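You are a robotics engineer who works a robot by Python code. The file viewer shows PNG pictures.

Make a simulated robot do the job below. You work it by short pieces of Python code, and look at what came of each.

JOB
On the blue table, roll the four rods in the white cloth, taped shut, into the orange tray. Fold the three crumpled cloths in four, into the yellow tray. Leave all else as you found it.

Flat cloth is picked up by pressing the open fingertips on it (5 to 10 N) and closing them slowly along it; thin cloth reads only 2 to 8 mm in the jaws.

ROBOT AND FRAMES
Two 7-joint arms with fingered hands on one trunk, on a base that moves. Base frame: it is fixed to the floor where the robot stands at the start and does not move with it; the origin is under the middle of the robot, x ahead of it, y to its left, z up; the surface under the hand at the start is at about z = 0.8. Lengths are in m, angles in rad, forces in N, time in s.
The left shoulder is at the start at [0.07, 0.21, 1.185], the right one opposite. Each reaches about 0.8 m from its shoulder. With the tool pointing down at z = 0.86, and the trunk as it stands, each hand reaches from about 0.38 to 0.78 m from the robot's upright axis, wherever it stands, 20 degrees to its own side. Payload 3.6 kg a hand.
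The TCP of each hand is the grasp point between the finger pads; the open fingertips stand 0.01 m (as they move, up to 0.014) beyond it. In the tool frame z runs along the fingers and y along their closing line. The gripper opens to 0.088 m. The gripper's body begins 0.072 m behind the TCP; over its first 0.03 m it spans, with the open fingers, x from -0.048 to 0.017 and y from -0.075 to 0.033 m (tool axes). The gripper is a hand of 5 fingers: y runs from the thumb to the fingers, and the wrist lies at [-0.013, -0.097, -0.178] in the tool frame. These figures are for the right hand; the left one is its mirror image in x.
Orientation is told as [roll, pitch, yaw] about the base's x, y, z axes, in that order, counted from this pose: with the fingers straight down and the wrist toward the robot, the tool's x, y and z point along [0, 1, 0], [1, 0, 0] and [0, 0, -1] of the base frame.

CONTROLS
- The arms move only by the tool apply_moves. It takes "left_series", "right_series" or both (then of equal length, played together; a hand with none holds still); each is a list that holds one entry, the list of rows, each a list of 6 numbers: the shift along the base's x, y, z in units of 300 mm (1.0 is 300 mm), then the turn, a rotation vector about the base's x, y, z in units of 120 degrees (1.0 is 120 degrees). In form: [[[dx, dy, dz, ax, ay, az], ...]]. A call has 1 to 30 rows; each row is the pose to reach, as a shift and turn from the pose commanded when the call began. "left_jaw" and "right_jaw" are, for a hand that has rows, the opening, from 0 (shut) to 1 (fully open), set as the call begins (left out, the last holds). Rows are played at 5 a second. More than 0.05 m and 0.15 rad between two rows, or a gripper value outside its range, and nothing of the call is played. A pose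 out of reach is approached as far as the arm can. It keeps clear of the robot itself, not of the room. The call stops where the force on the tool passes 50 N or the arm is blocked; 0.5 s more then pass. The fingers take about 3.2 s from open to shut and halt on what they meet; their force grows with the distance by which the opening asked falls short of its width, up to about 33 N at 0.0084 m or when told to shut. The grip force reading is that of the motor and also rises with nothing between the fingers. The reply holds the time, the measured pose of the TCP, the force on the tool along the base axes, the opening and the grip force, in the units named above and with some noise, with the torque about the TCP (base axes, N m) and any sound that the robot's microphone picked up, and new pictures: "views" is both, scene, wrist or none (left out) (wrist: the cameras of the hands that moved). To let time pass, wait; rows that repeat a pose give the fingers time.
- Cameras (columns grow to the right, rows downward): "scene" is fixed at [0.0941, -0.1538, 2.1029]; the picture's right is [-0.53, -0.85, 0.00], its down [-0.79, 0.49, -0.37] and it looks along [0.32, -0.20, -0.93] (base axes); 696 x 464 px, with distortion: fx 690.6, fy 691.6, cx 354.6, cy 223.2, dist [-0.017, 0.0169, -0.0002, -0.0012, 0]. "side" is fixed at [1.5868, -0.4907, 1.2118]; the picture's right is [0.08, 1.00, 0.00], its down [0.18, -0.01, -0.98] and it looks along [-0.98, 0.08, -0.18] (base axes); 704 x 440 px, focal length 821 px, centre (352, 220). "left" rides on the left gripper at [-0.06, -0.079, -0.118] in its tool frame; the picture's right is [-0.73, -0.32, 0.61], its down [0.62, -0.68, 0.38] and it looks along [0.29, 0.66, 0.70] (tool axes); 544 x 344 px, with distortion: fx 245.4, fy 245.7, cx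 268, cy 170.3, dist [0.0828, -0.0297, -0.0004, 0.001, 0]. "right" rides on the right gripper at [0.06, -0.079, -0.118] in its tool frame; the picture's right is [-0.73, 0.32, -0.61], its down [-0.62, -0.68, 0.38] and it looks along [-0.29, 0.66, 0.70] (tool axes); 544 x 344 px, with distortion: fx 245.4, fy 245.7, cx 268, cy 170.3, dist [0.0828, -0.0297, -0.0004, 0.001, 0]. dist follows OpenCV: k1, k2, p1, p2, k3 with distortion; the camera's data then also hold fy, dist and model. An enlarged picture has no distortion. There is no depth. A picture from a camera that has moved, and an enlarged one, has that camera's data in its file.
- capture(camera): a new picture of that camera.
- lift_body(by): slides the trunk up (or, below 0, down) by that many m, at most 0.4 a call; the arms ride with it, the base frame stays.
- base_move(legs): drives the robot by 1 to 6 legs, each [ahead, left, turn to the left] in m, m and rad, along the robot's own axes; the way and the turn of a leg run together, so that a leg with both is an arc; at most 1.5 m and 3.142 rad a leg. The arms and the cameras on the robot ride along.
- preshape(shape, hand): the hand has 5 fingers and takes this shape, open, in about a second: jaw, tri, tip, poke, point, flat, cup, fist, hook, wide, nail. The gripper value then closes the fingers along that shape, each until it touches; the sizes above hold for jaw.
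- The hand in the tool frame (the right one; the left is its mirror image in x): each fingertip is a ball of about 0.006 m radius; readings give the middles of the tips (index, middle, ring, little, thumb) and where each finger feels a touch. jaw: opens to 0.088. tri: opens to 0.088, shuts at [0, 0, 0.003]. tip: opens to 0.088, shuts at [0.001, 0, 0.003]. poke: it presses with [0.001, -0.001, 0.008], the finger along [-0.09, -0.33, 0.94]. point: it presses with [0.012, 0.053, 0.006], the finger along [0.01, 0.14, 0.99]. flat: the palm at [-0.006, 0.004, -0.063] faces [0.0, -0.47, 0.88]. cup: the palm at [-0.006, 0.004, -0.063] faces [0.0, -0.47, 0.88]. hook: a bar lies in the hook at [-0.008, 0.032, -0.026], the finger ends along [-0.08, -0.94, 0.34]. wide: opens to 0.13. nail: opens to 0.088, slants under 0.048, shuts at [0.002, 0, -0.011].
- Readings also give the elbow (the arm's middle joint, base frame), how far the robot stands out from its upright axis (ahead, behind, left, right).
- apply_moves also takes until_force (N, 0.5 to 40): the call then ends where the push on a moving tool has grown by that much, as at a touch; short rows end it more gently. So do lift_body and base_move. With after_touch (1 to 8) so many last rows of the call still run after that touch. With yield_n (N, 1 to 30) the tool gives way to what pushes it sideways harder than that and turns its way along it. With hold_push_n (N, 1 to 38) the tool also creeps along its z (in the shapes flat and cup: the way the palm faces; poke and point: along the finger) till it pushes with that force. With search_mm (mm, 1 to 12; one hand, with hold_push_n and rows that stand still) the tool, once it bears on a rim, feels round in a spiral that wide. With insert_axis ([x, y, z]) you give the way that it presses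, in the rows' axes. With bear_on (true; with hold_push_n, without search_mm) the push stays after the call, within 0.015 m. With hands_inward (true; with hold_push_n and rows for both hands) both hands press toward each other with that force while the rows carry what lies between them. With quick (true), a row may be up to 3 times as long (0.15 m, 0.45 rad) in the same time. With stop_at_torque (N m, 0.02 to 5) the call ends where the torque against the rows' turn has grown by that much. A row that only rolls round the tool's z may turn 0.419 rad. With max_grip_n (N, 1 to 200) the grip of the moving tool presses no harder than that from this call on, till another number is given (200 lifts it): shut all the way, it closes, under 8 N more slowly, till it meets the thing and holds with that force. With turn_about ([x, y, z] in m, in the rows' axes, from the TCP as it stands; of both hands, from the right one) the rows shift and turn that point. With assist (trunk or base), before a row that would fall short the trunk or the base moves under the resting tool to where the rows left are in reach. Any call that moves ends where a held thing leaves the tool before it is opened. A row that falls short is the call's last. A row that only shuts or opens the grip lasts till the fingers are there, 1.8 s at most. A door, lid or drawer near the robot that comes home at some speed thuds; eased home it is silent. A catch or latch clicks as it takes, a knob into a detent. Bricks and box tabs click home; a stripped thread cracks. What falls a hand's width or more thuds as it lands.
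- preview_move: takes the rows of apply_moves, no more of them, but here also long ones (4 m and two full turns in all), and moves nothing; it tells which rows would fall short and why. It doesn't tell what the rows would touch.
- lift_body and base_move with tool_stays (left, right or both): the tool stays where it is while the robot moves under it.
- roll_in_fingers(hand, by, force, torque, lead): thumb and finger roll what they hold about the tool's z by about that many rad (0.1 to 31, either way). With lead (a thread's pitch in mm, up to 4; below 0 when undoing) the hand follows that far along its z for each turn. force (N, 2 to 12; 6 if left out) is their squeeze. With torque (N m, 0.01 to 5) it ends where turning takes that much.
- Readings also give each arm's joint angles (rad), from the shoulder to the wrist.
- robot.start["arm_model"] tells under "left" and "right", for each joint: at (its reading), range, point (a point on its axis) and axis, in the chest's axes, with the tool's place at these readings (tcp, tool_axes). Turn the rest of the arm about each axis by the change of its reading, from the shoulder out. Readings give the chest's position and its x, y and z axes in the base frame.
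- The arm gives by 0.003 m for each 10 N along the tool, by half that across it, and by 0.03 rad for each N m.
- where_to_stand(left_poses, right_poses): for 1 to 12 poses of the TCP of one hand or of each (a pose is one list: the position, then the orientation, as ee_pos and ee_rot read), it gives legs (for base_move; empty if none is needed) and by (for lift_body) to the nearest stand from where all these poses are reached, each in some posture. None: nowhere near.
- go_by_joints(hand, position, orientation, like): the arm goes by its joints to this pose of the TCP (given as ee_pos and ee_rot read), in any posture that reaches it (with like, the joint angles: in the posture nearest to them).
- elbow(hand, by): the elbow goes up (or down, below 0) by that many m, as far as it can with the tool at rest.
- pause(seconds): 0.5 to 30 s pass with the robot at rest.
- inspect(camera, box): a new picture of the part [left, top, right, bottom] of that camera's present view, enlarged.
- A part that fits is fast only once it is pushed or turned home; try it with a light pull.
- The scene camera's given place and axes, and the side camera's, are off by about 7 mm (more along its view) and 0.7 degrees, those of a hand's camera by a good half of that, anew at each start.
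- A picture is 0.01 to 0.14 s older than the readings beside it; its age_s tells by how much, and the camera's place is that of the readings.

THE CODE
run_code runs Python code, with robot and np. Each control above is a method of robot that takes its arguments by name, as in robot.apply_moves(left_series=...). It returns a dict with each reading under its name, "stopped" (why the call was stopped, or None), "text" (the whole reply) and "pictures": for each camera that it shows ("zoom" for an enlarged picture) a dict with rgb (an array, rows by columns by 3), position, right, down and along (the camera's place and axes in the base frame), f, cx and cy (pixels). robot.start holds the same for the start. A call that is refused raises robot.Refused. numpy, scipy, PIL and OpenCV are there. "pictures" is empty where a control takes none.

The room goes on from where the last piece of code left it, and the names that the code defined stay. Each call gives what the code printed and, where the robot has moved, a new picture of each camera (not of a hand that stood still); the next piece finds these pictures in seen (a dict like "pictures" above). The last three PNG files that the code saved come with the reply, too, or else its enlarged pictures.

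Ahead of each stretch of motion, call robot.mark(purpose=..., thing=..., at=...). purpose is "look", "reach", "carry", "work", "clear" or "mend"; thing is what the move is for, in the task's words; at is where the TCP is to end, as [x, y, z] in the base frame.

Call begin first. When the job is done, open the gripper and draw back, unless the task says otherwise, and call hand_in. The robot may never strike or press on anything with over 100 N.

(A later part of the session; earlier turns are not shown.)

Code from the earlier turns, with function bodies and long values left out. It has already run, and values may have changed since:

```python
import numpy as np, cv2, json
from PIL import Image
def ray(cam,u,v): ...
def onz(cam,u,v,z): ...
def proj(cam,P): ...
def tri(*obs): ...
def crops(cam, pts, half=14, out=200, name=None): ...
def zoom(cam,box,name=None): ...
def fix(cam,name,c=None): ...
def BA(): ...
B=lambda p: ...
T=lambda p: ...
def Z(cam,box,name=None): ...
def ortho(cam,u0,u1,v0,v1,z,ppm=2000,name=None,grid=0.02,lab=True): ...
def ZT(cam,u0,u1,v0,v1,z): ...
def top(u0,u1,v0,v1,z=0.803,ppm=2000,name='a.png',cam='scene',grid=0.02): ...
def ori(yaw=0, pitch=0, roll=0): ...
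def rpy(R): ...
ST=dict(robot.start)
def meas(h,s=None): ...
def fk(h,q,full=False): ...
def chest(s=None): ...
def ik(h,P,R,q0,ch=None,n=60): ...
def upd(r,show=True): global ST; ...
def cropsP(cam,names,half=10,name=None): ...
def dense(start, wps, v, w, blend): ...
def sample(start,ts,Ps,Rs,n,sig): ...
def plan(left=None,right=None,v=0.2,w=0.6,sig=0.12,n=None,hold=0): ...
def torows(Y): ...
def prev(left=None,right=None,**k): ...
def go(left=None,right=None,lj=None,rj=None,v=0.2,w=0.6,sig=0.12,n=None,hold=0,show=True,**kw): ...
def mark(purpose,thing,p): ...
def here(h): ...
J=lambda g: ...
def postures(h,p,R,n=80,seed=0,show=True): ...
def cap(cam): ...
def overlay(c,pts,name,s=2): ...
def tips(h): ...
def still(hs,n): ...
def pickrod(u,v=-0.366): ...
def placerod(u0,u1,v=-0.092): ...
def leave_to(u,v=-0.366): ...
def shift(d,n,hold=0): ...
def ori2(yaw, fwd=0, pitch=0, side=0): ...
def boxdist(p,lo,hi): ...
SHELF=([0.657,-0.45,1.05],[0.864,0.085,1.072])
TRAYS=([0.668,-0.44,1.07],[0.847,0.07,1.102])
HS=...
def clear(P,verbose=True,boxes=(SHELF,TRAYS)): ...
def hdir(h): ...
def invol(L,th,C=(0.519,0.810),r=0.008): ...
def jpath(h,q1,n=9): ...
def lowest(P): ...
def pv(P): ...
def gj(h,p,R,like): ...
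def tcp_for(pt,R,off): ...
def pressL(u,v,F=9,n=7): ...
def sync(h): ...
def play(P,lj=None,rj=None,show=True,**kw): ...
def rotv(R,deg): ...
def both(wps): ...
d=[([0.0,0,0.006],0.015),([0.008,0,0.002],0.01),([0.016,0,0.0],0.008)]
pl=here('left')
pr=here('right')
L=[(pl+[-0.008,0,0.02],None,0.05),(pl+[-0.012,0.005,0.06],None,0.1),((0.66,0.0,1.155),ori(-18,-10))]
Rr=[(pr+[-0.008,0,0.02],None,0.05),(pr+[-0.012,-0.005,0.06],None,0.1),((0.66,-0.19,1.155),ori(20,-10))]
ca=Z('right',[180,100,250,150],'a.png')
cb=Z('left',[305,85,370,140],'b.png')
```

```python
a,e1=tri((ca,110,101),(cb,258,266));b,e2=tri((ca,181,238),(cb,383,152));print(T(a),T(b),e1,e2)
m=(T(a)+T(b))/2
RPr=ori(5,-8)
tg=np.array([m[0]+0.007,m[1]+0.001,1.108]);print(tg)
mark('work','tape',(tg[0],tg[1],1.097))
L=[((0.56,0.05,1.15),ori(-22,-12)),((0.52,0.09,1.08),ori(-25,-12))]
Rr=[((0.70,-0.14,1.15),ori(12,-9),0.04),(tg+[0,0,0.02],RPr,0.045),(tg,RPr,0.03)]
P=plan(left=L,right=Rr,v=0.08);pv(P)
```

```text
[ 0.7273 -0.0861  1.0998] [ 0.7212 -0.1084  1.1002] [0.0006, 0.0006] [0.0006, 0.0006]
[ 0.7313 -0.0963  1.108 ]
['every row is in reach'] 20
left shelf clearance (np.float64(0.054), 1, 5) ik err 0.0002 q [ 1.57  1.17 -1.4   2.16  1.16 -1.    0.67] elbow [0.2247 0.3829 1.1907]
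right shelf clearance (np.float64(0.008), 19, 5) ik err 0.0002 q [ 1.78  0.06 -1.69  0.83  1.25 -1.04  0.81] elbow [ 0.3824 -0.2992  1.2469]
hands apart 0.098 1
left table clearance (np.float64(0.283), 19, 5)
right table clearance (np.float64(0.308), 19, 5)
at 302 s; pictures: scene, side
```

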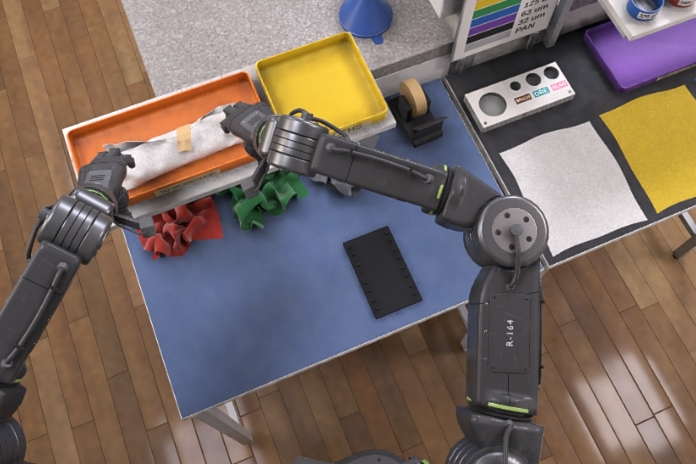

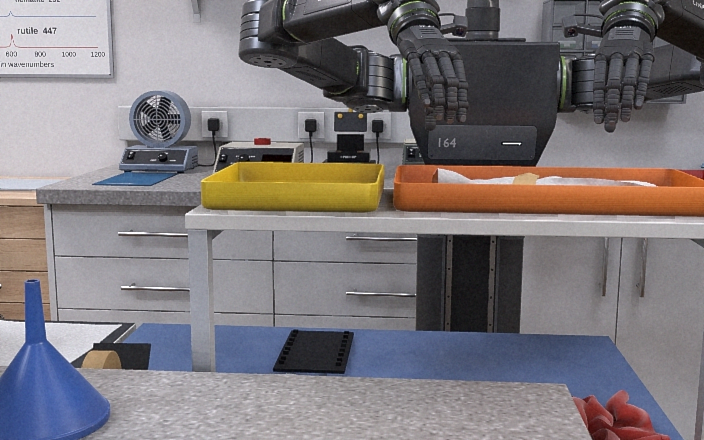

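```python
tg=np.array([0.735,-0.0955,1.104])
Rr=[((0.70,-0.14,1.15),ori(12,-9),0.04),(tg+[0,0,0.02],RPr,0.045),(tg,RPr,0.03)]
go(left=L,right=Rr,v=0.08,rj=0.0,max_grip_n=8,show=False)
r=play(still(['right'],8),hold_push_n=8)
mark('clear','tape',(0.54,-0.22,1.10))
p=here('right')
go(right=[(p+[-0.002,0,0.03],None,0.06),((0.70,-0.15,1.15),ori(14,-10)),((0.655,-0.19,1.155),ori(20,-10))],v=0.12)
top(0.64,0.86,-0.27,0.10,1.088,2500,'a.png');Z('right',[170,90,260,160],'b.png');Z('side',[490,160,570,200],'c.png');
```

```text
t=309.7 stop=None
  l [0.5196 0.0904 1.0806] ypr [-25.2 -11.9  -0.2] F [ 0.3 -1.6 -0.7] gap 0.0709 grip 0.1
  r [ 0.7355 -0.095   1.095 ] ypr [ 5.  -8.  -0.3] F [-1.8  0.4  7.1] gap 0.0000 grip 8.0
t=312.3 stop=None
  l [0.5204 0.0903 1.0806] ypr [-25.2 -11.9  -0.2] F [ 0.5 -1.2  0.2] gap 0.0709 grip 0.0
  r [ 0.6552 -0.1901  1.1535] ypr [ 19.9 -10.2  -0.3] F [-0.2  0.5  0.1] gap 0.0000 grip 2.9
at 313 s; pictures: scene, right, left, side, a.png, b.png, c.png
```

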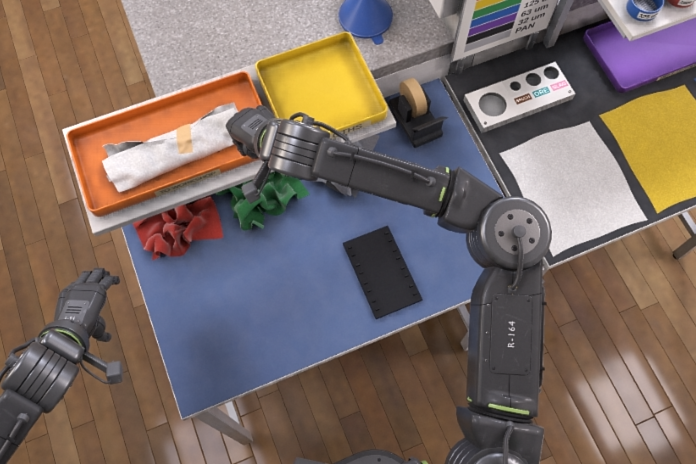

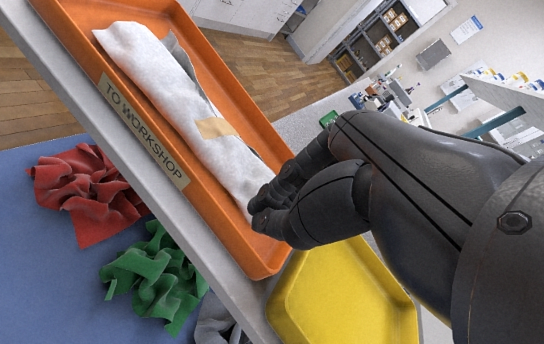

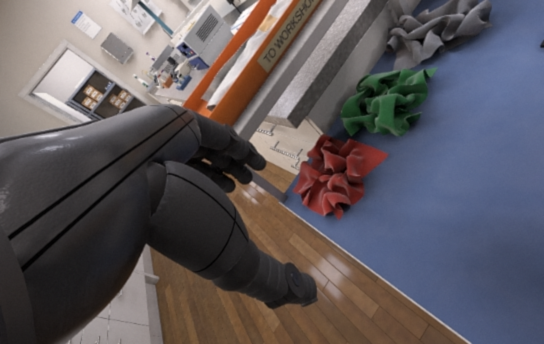

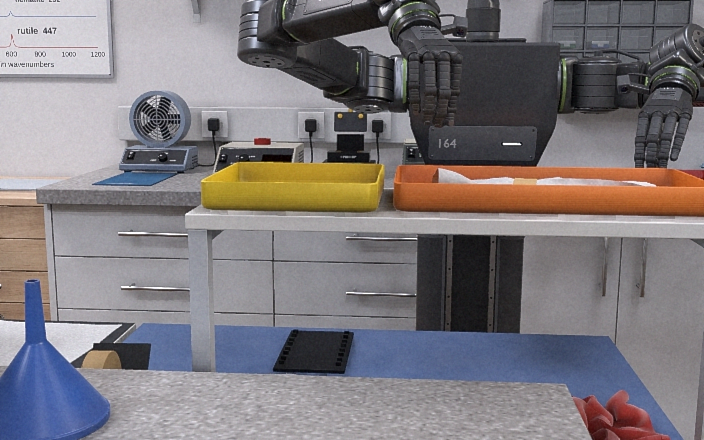

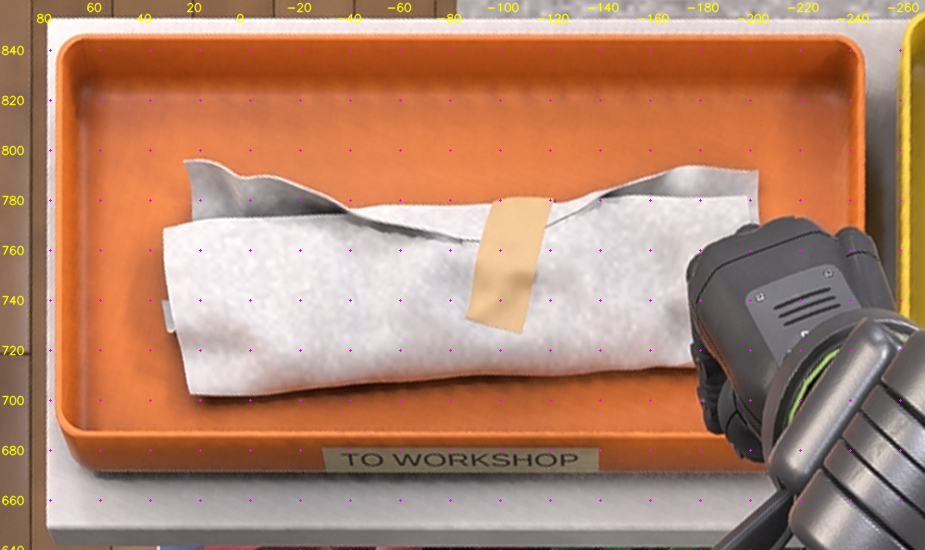

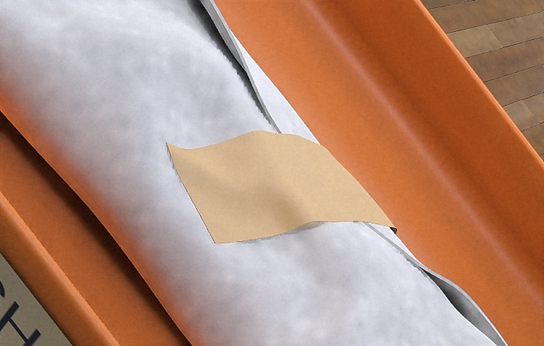

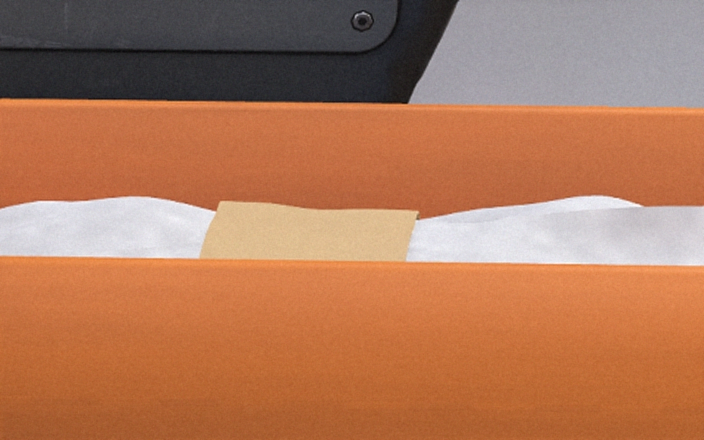

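```python
r1=Z('right',[15,130,160,260],'a.png');r2=Z('left',[285,125,400,230],'b.png');r3=Z('scene',[125,190,230,265],'c.png')
```

```text
at 313 s; pictures: a.png, b.png, c.png
```

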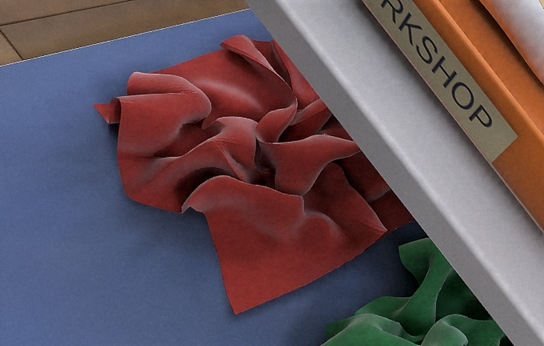

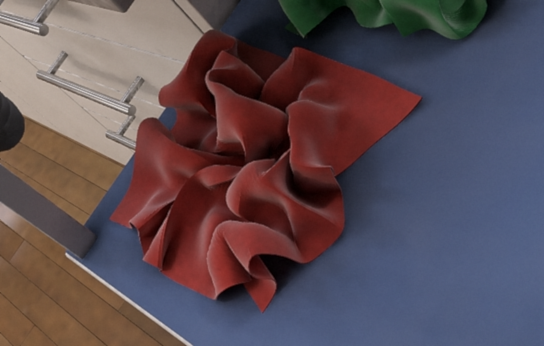

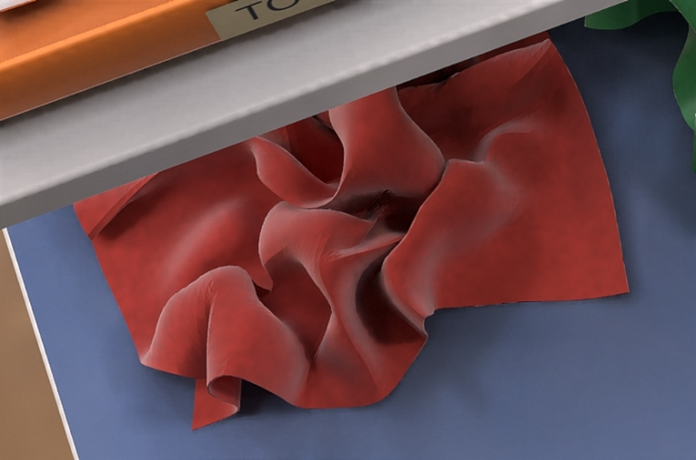

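```python
g1=Z('right',[85,215,225,344],'a.png');g2=Z('left',[330,55,445,145],'b.png');g3=Z('left',[380,0,500,80],'c.png')
```

```text
at 313 s; pictures: a.png, b.png, c.png
```

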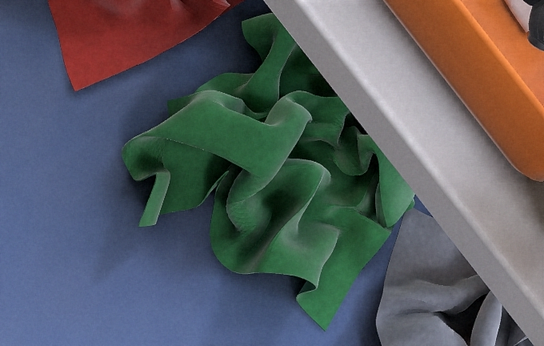

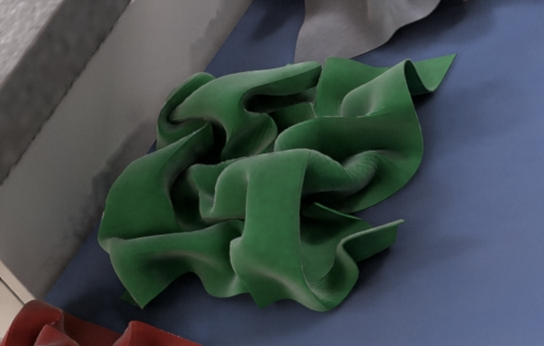

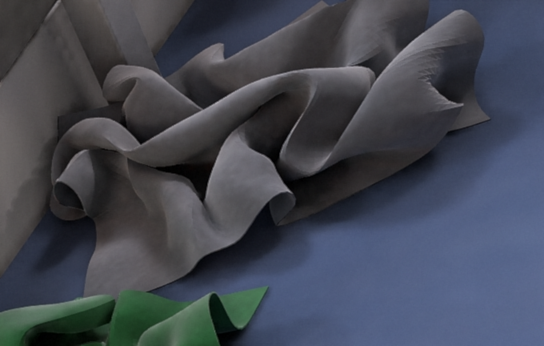

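```python
c=cap('scene');Image.fromarray(c['rgb']).resize((1392,928),Image.BICUBIC).save('a.png')
c=cap('side');Image.fromarray(c['rgb']).resize((1408,880),Image.BICUBIC).save('b.png')
top(0.36,0.88,-0.68,0.12,0.805,1500,'c.png')
```

```text
at 313 s; pictures: a.png, b.png, c.png
```

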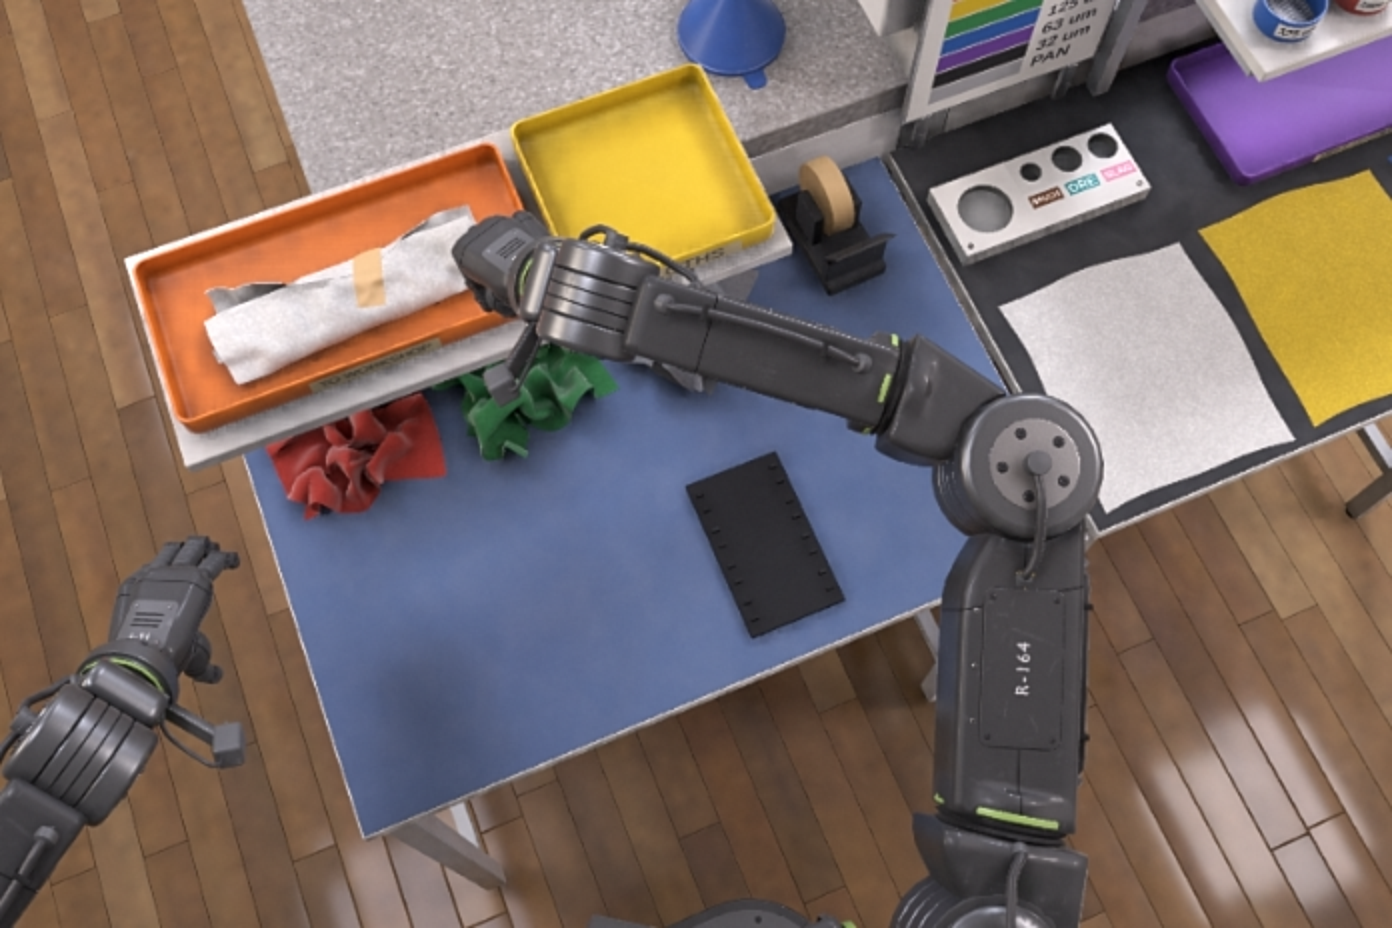

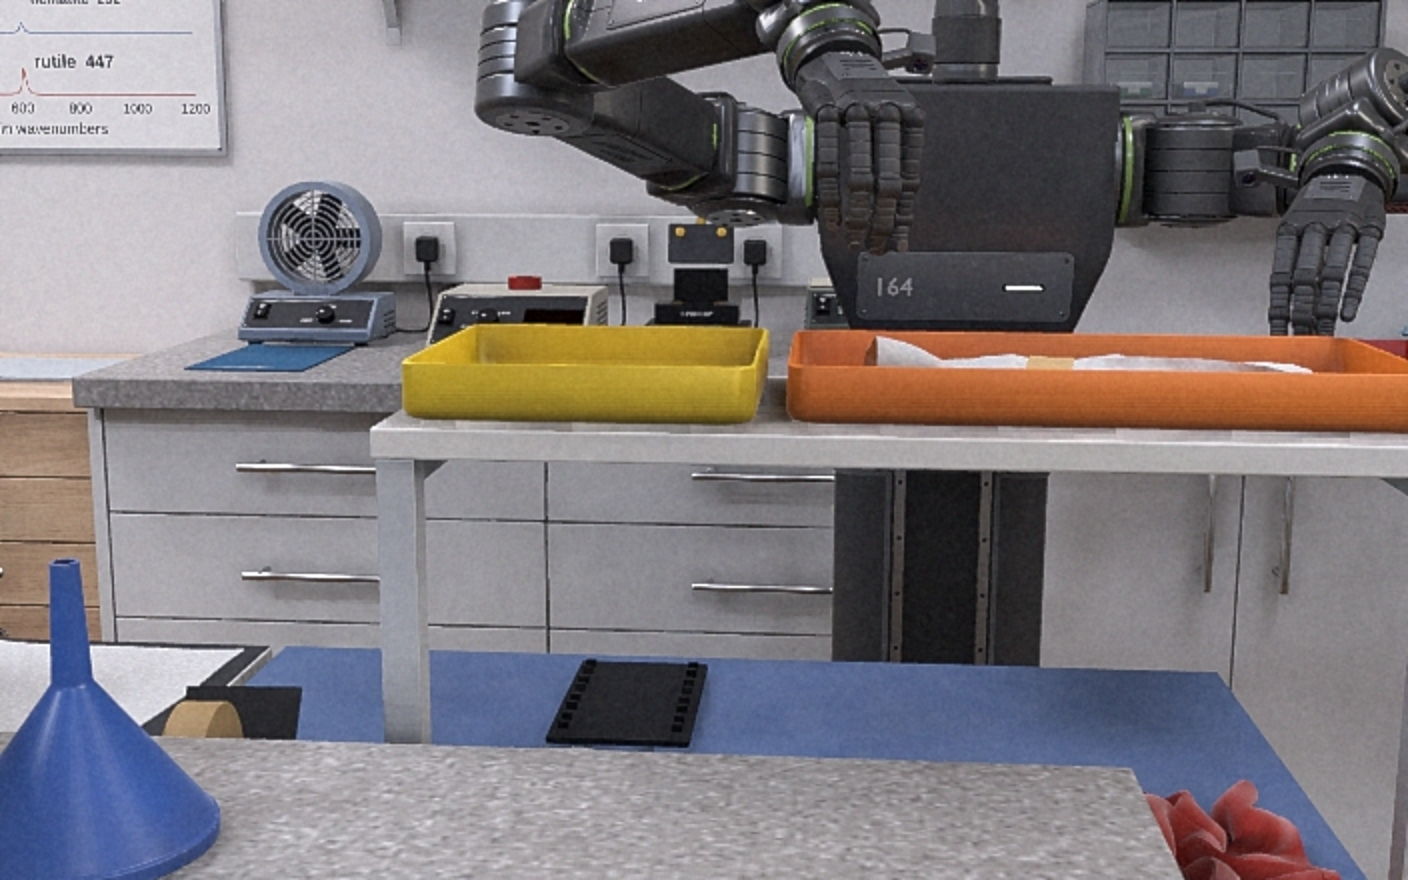

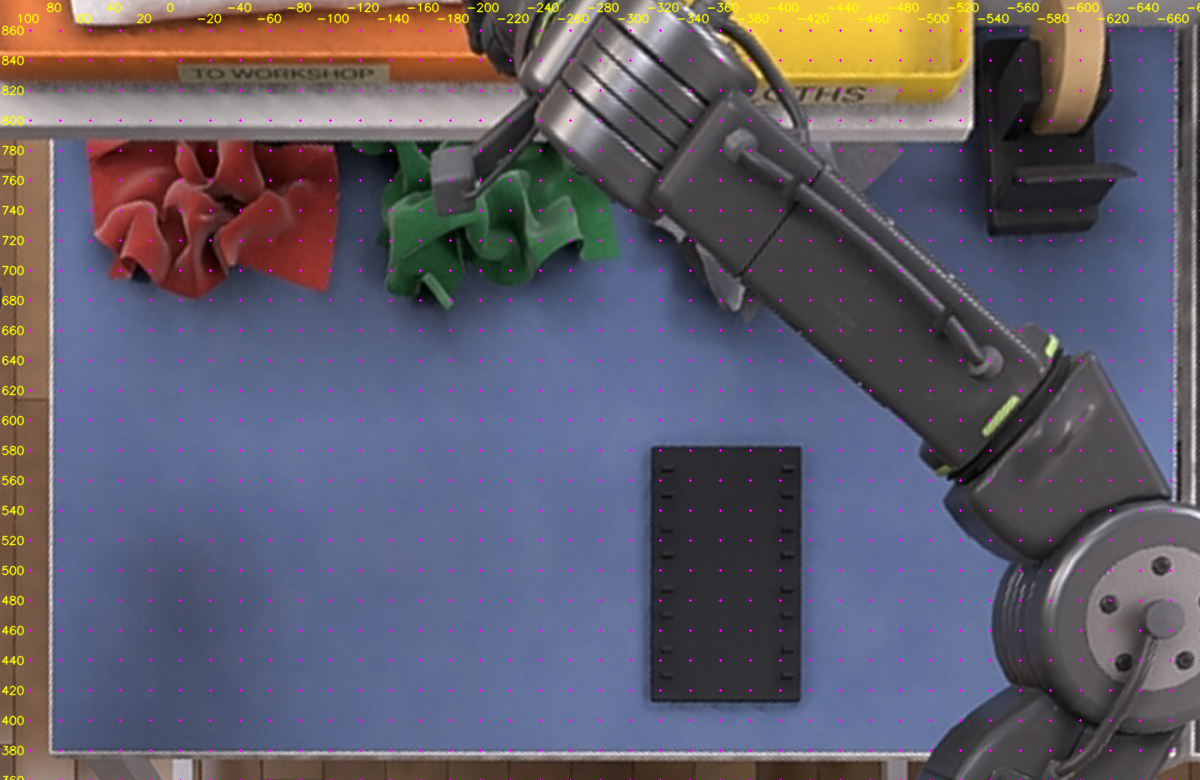

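```python
Image.fromarray(r1['rgb']).resize((1088,688),Image.BICUBIC).save('a.png')
Image.fromarray(r2['rgb']).resize((1088,688),Image.BICUBIC).save('b.png')
Image.fromarray(r3['rgb']).resize((1392,928),Image.BICUBIC).save('c.png')
print(r1['rgb'].shape,r2['rgb'].shape,r3['rgb'].shape)
```

```text
(346, 544, 3) (346, 544, 3) (460, 696, 3)
at 313 s; pictures: a.png, b.png, c.png
```

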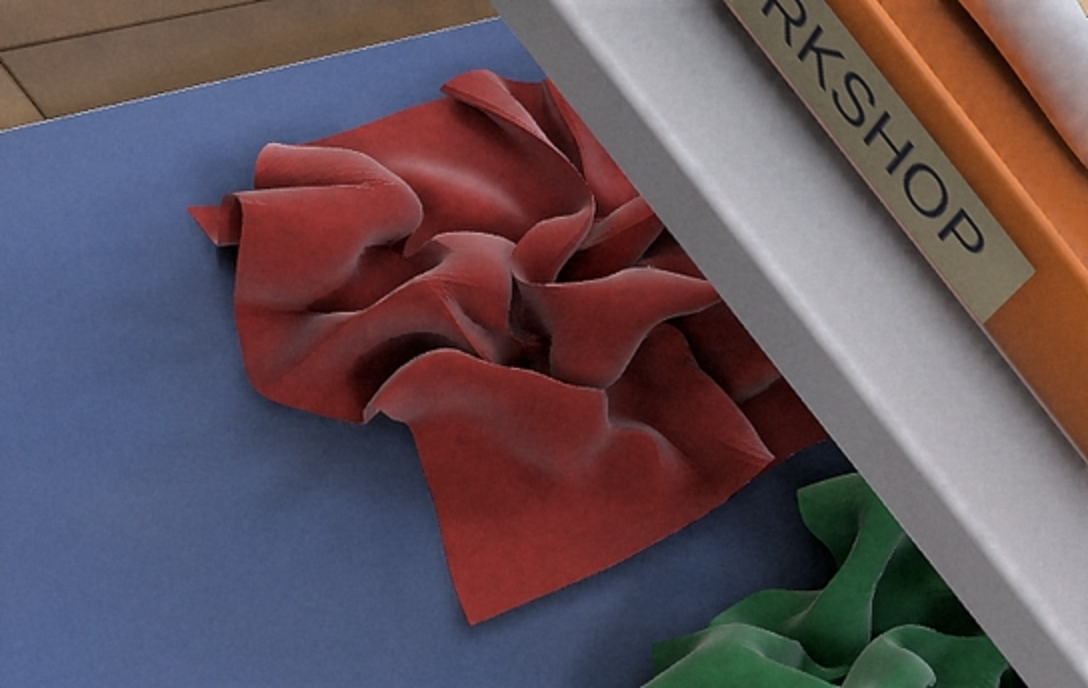

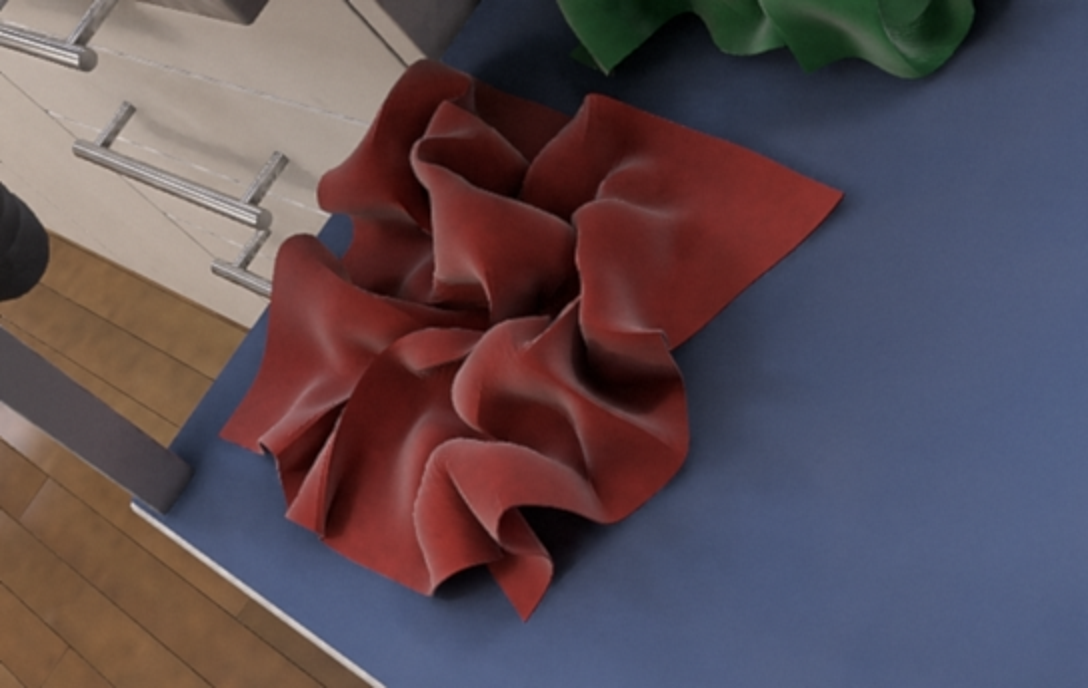

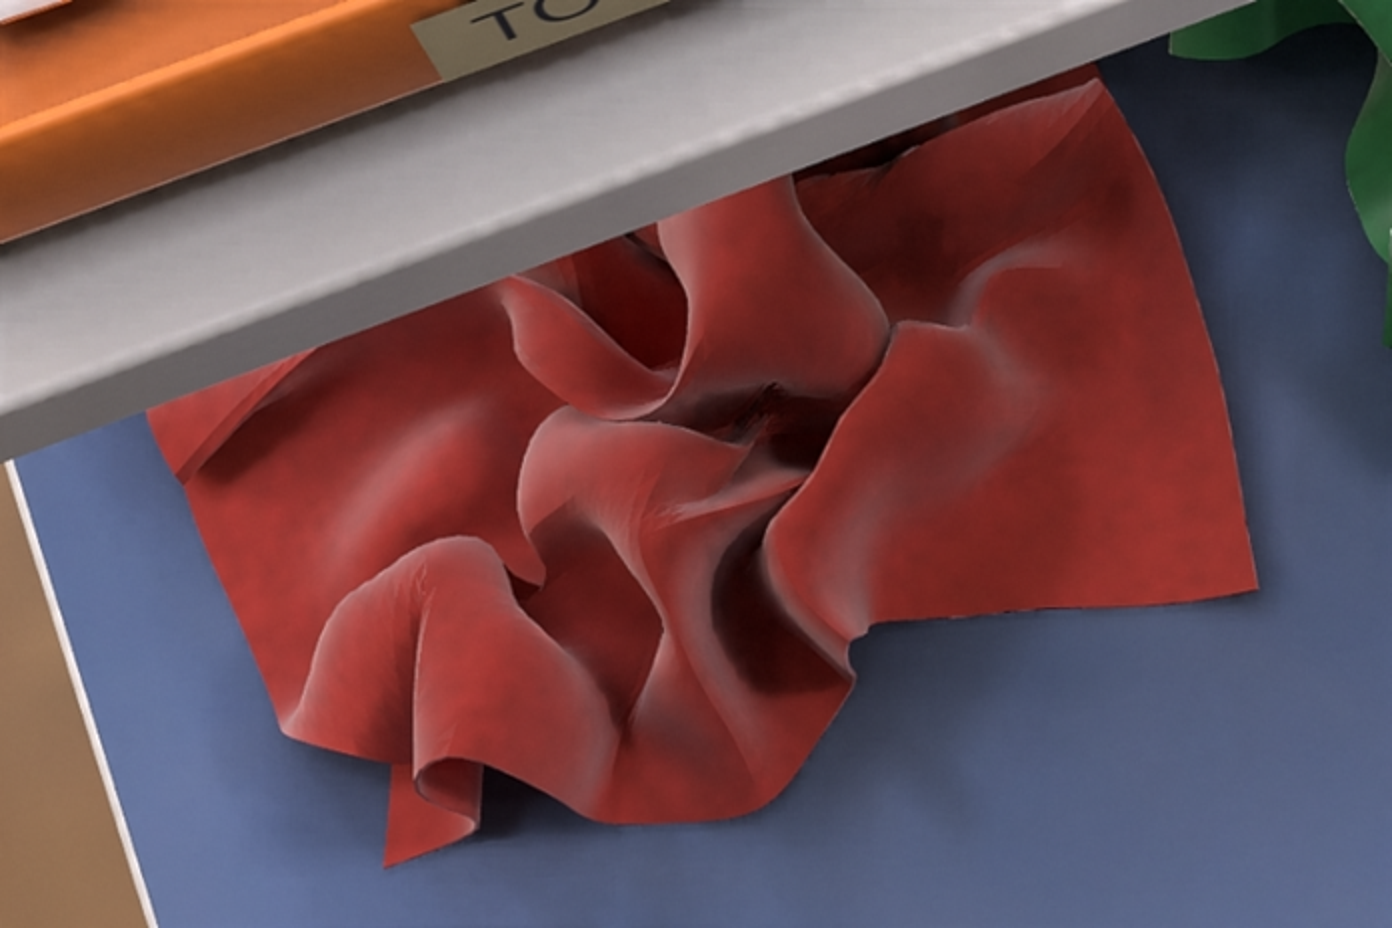

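```python
def ZP3(cam,p,half,name=None,scale=None):
    base=fix(robot.capture(camera=cam)['pictures'][cam],cam)
    q=proj(base,[B(p)])[0]; H,Wd=base['rgb'].shape[:2]
    d=np.linalg.norm(B(p)-base['position']); hp=half*base['f']/d; a=Wd/H
    c=Z(cam,[max(0,q[0]-hp*a),max(0,q[1]-hp),min(Wd,q[0]+hp*a),min(H,q[1]+hp)])
    if name: Image.fromarray(c['rgb']).save(name)
    return c
k1=ZP3('right',[0.71,0.03,0.81],0.05,'a.png');k2=ZP3('left',[0.71,0.03,0.81],0.05,'b.png');k3=ZP3('scene',[0.71,0.03,0.81],0.05,'c.png')
for nm,ob in dict(flat=[(r1,236,314),(r2,421,97),(r3,629,293)],tip=[(r1,95,105),(r2,263,311),(r3,193,430)]).items():
    p,e=tri(*ob);print(nm,T(p).round(4),e)
```

```text
flat [ 0.6838 -0.0982  0.8082] [0.0008, 0.0006, 0.0007]
tip [0.6949 0.0471 0.8035] [0.0006, 0.0011, 0.0012]
at 313 s; pictures: a.png, b.png, c.png
```

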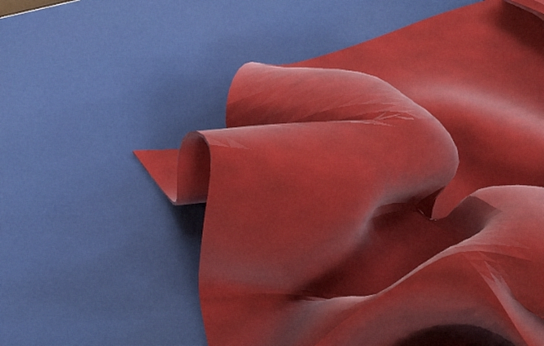

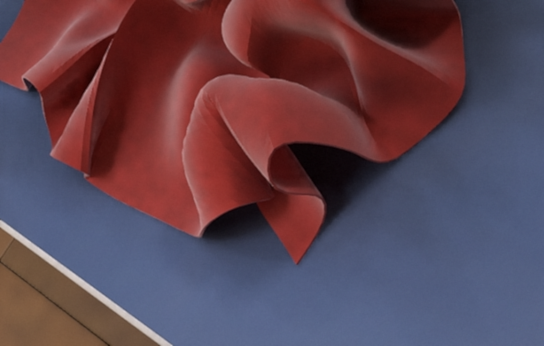

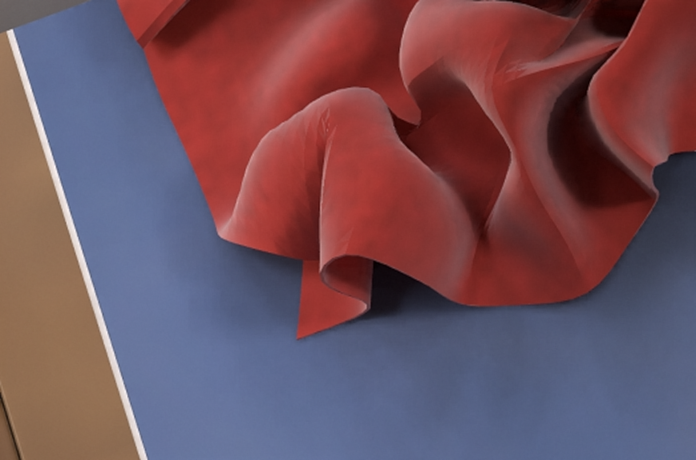

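```python
print(HS if not callable(HS) else ''); print(SHELF,TRAYS)
def dv(y): return np.array([np.cos(np.radians(y)),np.sin(np.radians(y)),0])
tip=np.array([0.684,-0.098,0.8]); g=tip+0.022*dv(33)
P=plan(right=[([0.56,-0.19,1.14],ori(22,-12)),([0.55,-0.18,0.98],ori(26,-14)),([0.62,-0.14,0.85],ori(31,-12)),(g+[0,0,0.028],ori(33,-5),0.12)])
pv(P);print(g)
```

```text
[((-0.013, -0.097, -0.178), 0.05), ((-0.013, -0.063, -0.134), 0.035), ((-0.013, -0.03, -0.09), 0.036), ((-0.013, 0.005, -0.06), 0.036), ((0.06, -0.079, -0.118), 0.02), ((-0.012, 0.04, -0.025), 0.028)]
([0.657, -0.45, 1.05], [0.864, 0.085, 1.072]) ([0.668, -0.44, 1.07], [0.847, 0.07, 1.102])
['every row is in reach'] 17
right shelf clearance (np.float64(0.017), 16, 0) ik err 0.0002 q [ 1.33  0.02 -1.91  0.6   1.68 -0.45  0.05] elbow [ 0.3754 -0.2863  1.1041]
right table clearance (np.float64(0.026), 16, 5)
[ 0.7025 -0.086   0.8   ]
at 313 s; pictures: scene, side
```

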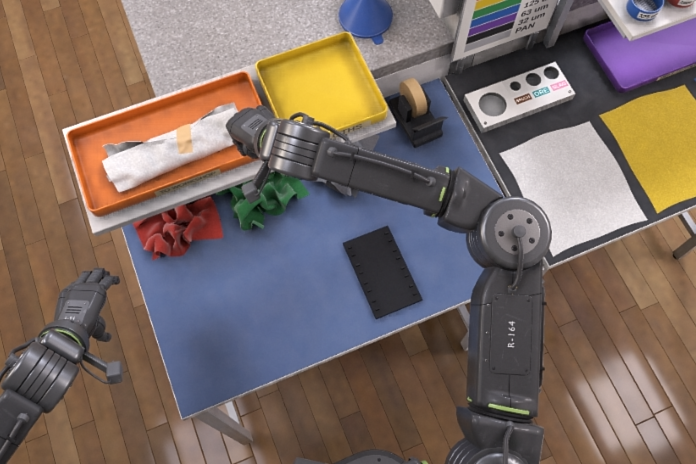

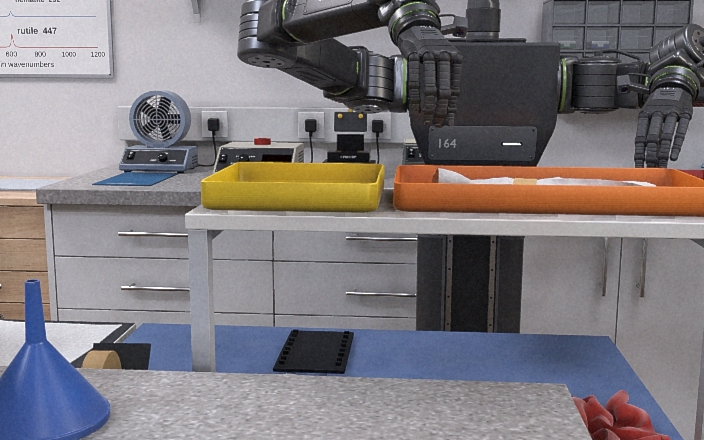

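```python
mark('reach','red cloth',g+[0,0,0.011])
r=play(P,rj=J(0.04))
print(T(tips('right')).round(4) if False else np.array([T(x) for x in tips('right')]).round(4))
k1=ZP3('right',g+[0,0,0.01],0.06,'a.png');k2=ZP3('left',g+[0,0,0.02],0.08,'b.png')
```

```text
t=316.8 stop=None
  l [0.5201 0.0905 1.0807] ypr [-25.2 -11.9  -0.2] F [ 0.4 -0.7 -0.3] gap 0.0709 grip 0.1
  r [ 0.7032 -0.0854  0.8283] ypr [32.7 -4.9 -0.1] F [-0.6  0.1  0.2] gap 0.0398 grip 0.1
[[ 0.7224 -0.0672  0.8266]
 [ 0.7304 -0.0795  0.8277]
 [ 0.7377 -0.0907  0.8308]
 [ 0.7457 -0.1009  0.841 ]
 [ 0.6804 -0.1001  0.8233]]
at 317 s; pictures: scene, right, side, a.png, b.png
```

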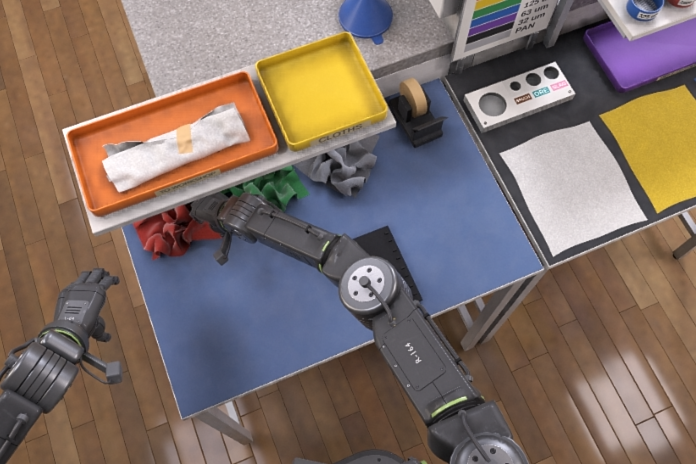

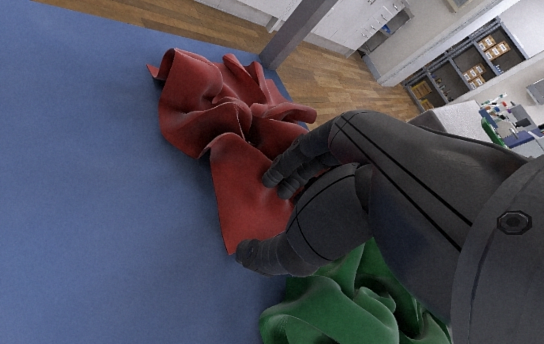

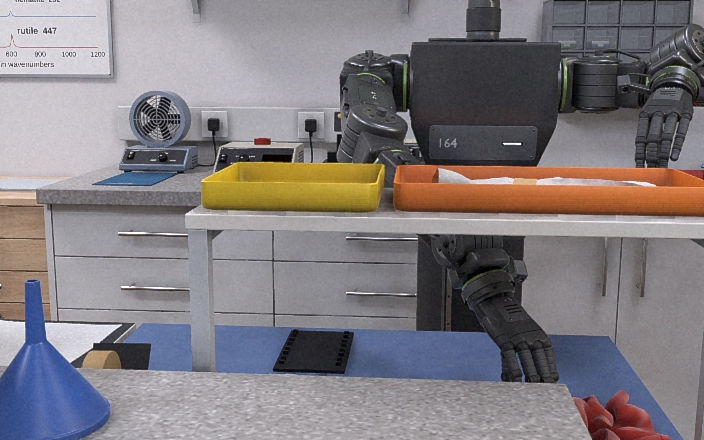

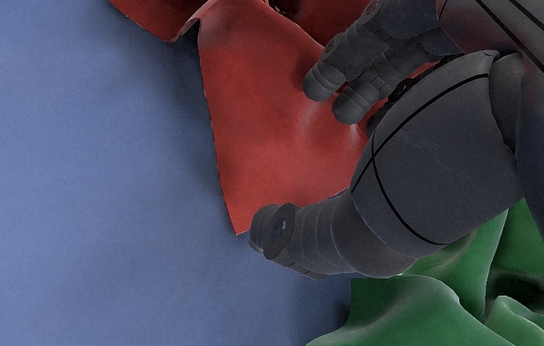

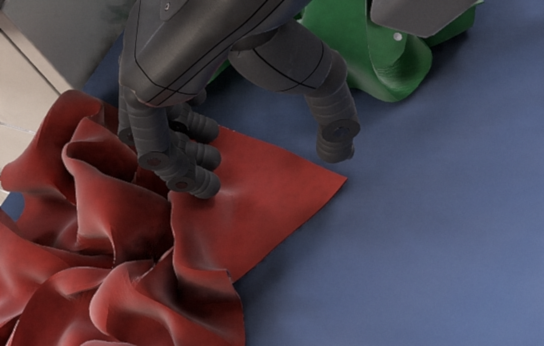

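```python
def pinch(hs,follow=0.0,n=11,push=8,grip=7.5,show=True):
    play(still(hs,3),hold_push_n=push,show=False)
    kw={('lj' if h=='left' else 'rj'):0 for h in hs}
    return play({h:shift(hdir(h)*follow,n-3,3) for h in hs},hold_push_n=push,max_grip_n=grip,show=show,**kw)
def tp(h): return np.array([T(x) for x in tips(h)]).round(4)
go(right=[(g+[0.001,0.0005,0.0125],ori(33,-2),0.05)],show=False)
r=pinch(['right'])
print(tp('right'))
k1=ZP3('right',g+[0,0,0.01],0.05,'a.png');k2=ZP3('left',g+[0,0,0.01],0.06,'b.png')
```

```text
['right hand out of reach, approached as far as the arm can: row 2 (row 2: the arm is stretched; short by 0.0 m and 0.0 rad)', 'right_touch: [-, -, -, -, [0.0025, -0.0286, 0.009]]']
t=323.4 stop=None
  l [0.5193 0.0905 1.0811] ypr [-25.2 -11.9  -0.2] F [ 0.7 -0.6 -0.5] gap 0.0709 grip 0.1
  r [ 0.7026 -0.0868  0.8109] ypr [32.7 -2.  -0.3] F [-4.1 -0.5  7.8] gap 0.0000 grip 7.1
   ['right_touch: [-, -, -, -, [0.0005, -0.0057, 0.0071]]']
[[ 0.7009 -0.0828  0.8078]
 [ 0.7057 -0.0955  0.8072]
 [ 0.7141 -0.1067  0.8098]
 [ 0.722  -0.1179  0.821 ]
 [ 0.6976 -0.0906  0.8077]]
at 323 s; pictures: scene, right, side, a.png, b.png
```

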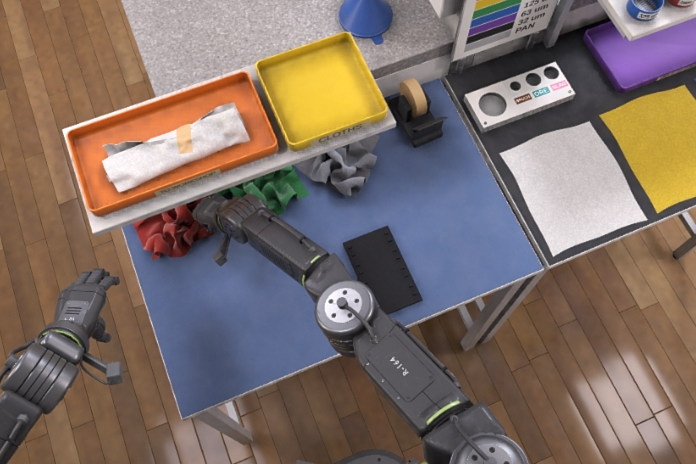

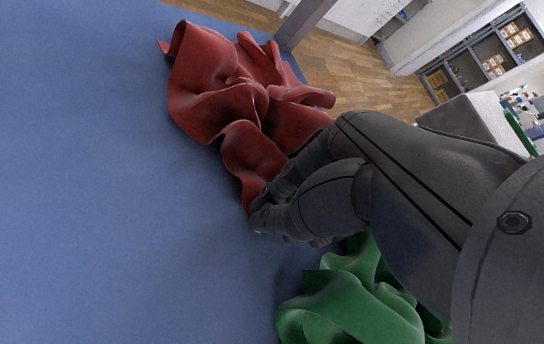

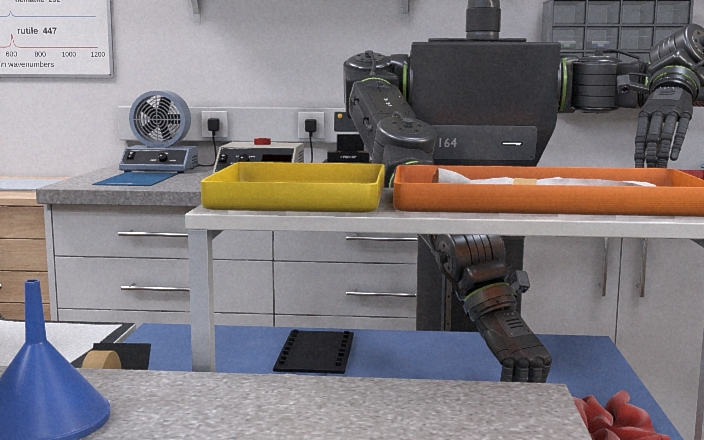

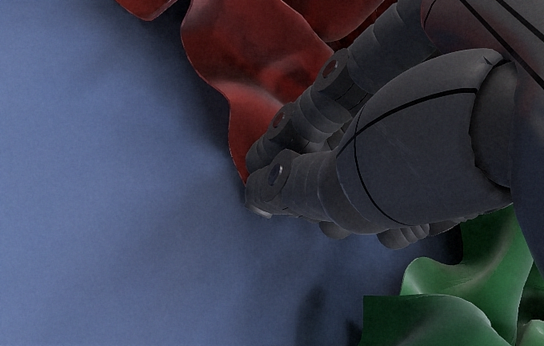

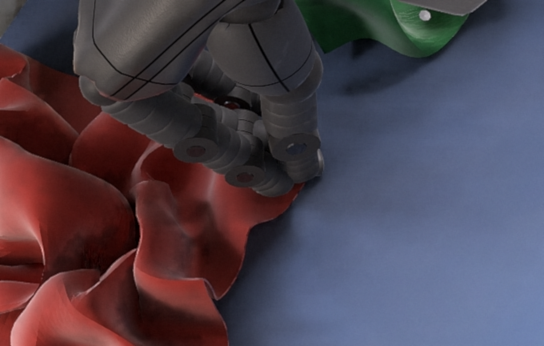

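```python
mark('work','red cloth',[0.68,-0.092,0.83])
r=go(right=[([0.70,-0.087,0.822],ori(33,-3),0.05),([0.685,-0.092,0.832],ori(33,-6),0.06)])
k1=ZP3('right',here('right'),0.05,'a.png');k2=ZP3('left',here('right'),0.06,'b.png')
```

```text
t=324.9 stop=None
  l [0.5202 0.0907 1.0807] ypr [-25.2 -11.9  -0.2] F [ 0.7 -1.1 -0.6] gap 0.0709 grip 0.2
  r [ 0.6842 -0.0913  0.8313] ypr [32.6 -5.7 -0.2] F [-0.2  0.4 -0.3] gap 0.0000 grip 3.4
at 325 s; pictures: scene, right, side, a.png, b.png
```

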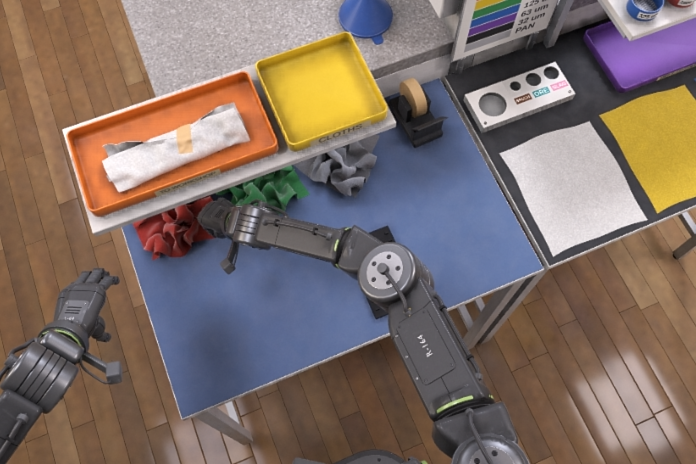

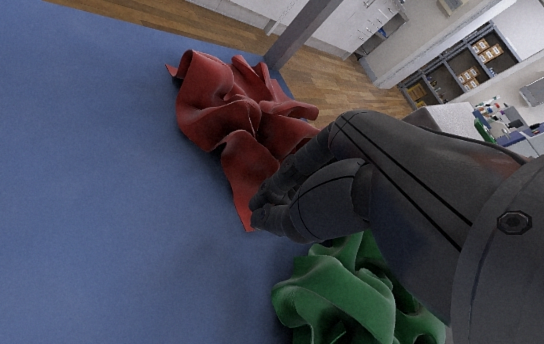

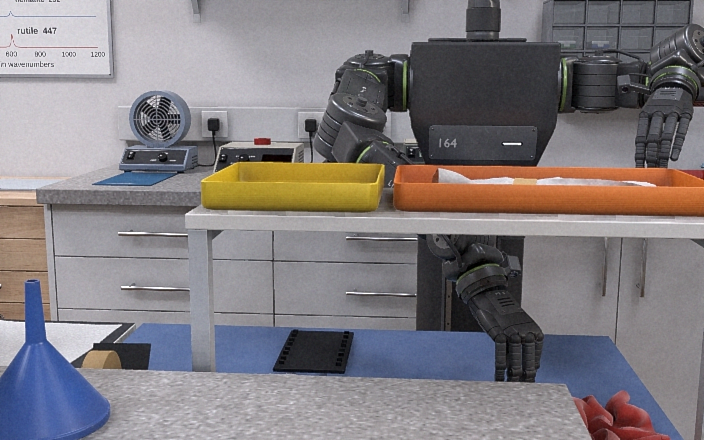

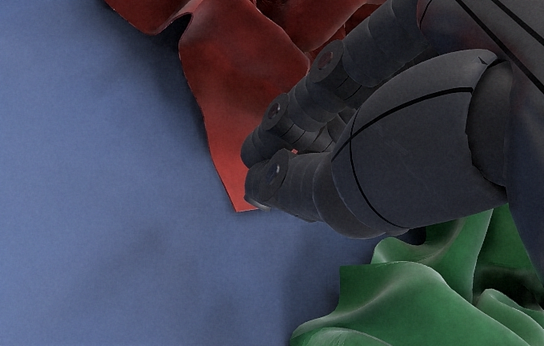

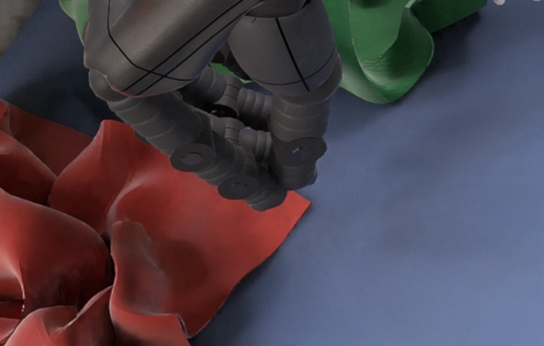

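```python
p,e=tri((k1,235,211),(k2,310,202));print(T(p).round(4),e)
print(r['text']);print(ST['right_fingertips'])
```

```text
[ 0.6832 -0.0953  0.8121] [0.0007, 0.0007]
clock: 324.9
left_ee_pos: [0.528, 0.0053, 1.0807]
left_ee_rot: [-0.003, -0.208, -0.602]
left_ft_force: [0.5, -1.2, -0.6]
left_ft_torque: [0.06, 0.03, 0.04]
left_finger_gap: 0.0709
left_grip_force: 0.2
left_shape: jaw
left_fingertips: [[-0.0052, 0.0421, 0.003], [0.0102, 0.0422, 0.0045], [0.0233, 0.0422, -0.0003], [0.0359, 0.0427, -0.0128], [-0.0002, -0.0427, 0.0015]]
left_joint angles: [1.555, 1.182, -1.381, 2.164, 1.18, -1.0, 0.66]
left_elbow: [0.279, 0.341, 1.19]
right_ee_pos: [0.6604, -0.2008, 0.8313]
right_ee_rot: [-0.003, -0.099, 0.407]
right_ft_force: [-0.1, 0.4, -0.3]
right_ft_torque: [-0.02, -0.03, -0.01]
right_finger_gap: 0.0
right_grip_force: 3.4
right_shape: jaw
right_fingertips: [[0.0055, 0.0037, 0.0041], [-0.0091, 0.0013, 0.003], [-0.0228, 0.0024, 0.0019], [-0.0364, 0.0041, -0.0103], [-0.0002, -0.0043, 0.0031]]
right_joint angles: [1.388, 0.131, -1.962, 0.88, 1.368, -0.417, 0.436]
right_elbow: [0.321, -0.382, 1.12]
right joints allow a turn about the tool's z of: [0.0, 0.0]
trunk travel left (down, up): [-0.723, 0.217]
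robot x, y, heading: [-0.012, -0.1046, -0.16]
stands out: [0.72, 0.27, 0.55, 0.3]
chest position: [-0.0047, -0.1012, 1.187]
chest axes: [[0.9869, -0.161, -0.0032], [0.161, 0.987, -0.0011], [0.0033, 0.0006, 1.0]]
[[0.0055, 0.0037, 0.0041], [-0.0091, 0.0013, 0.003], [-0.0228, 0.0024, 0.0019], [-0.0364, 0.0041, -0.0103], [-0.0002, -0.0043, 0.0031]]
at 325 s; pictures: none, as the robot has not moved
```

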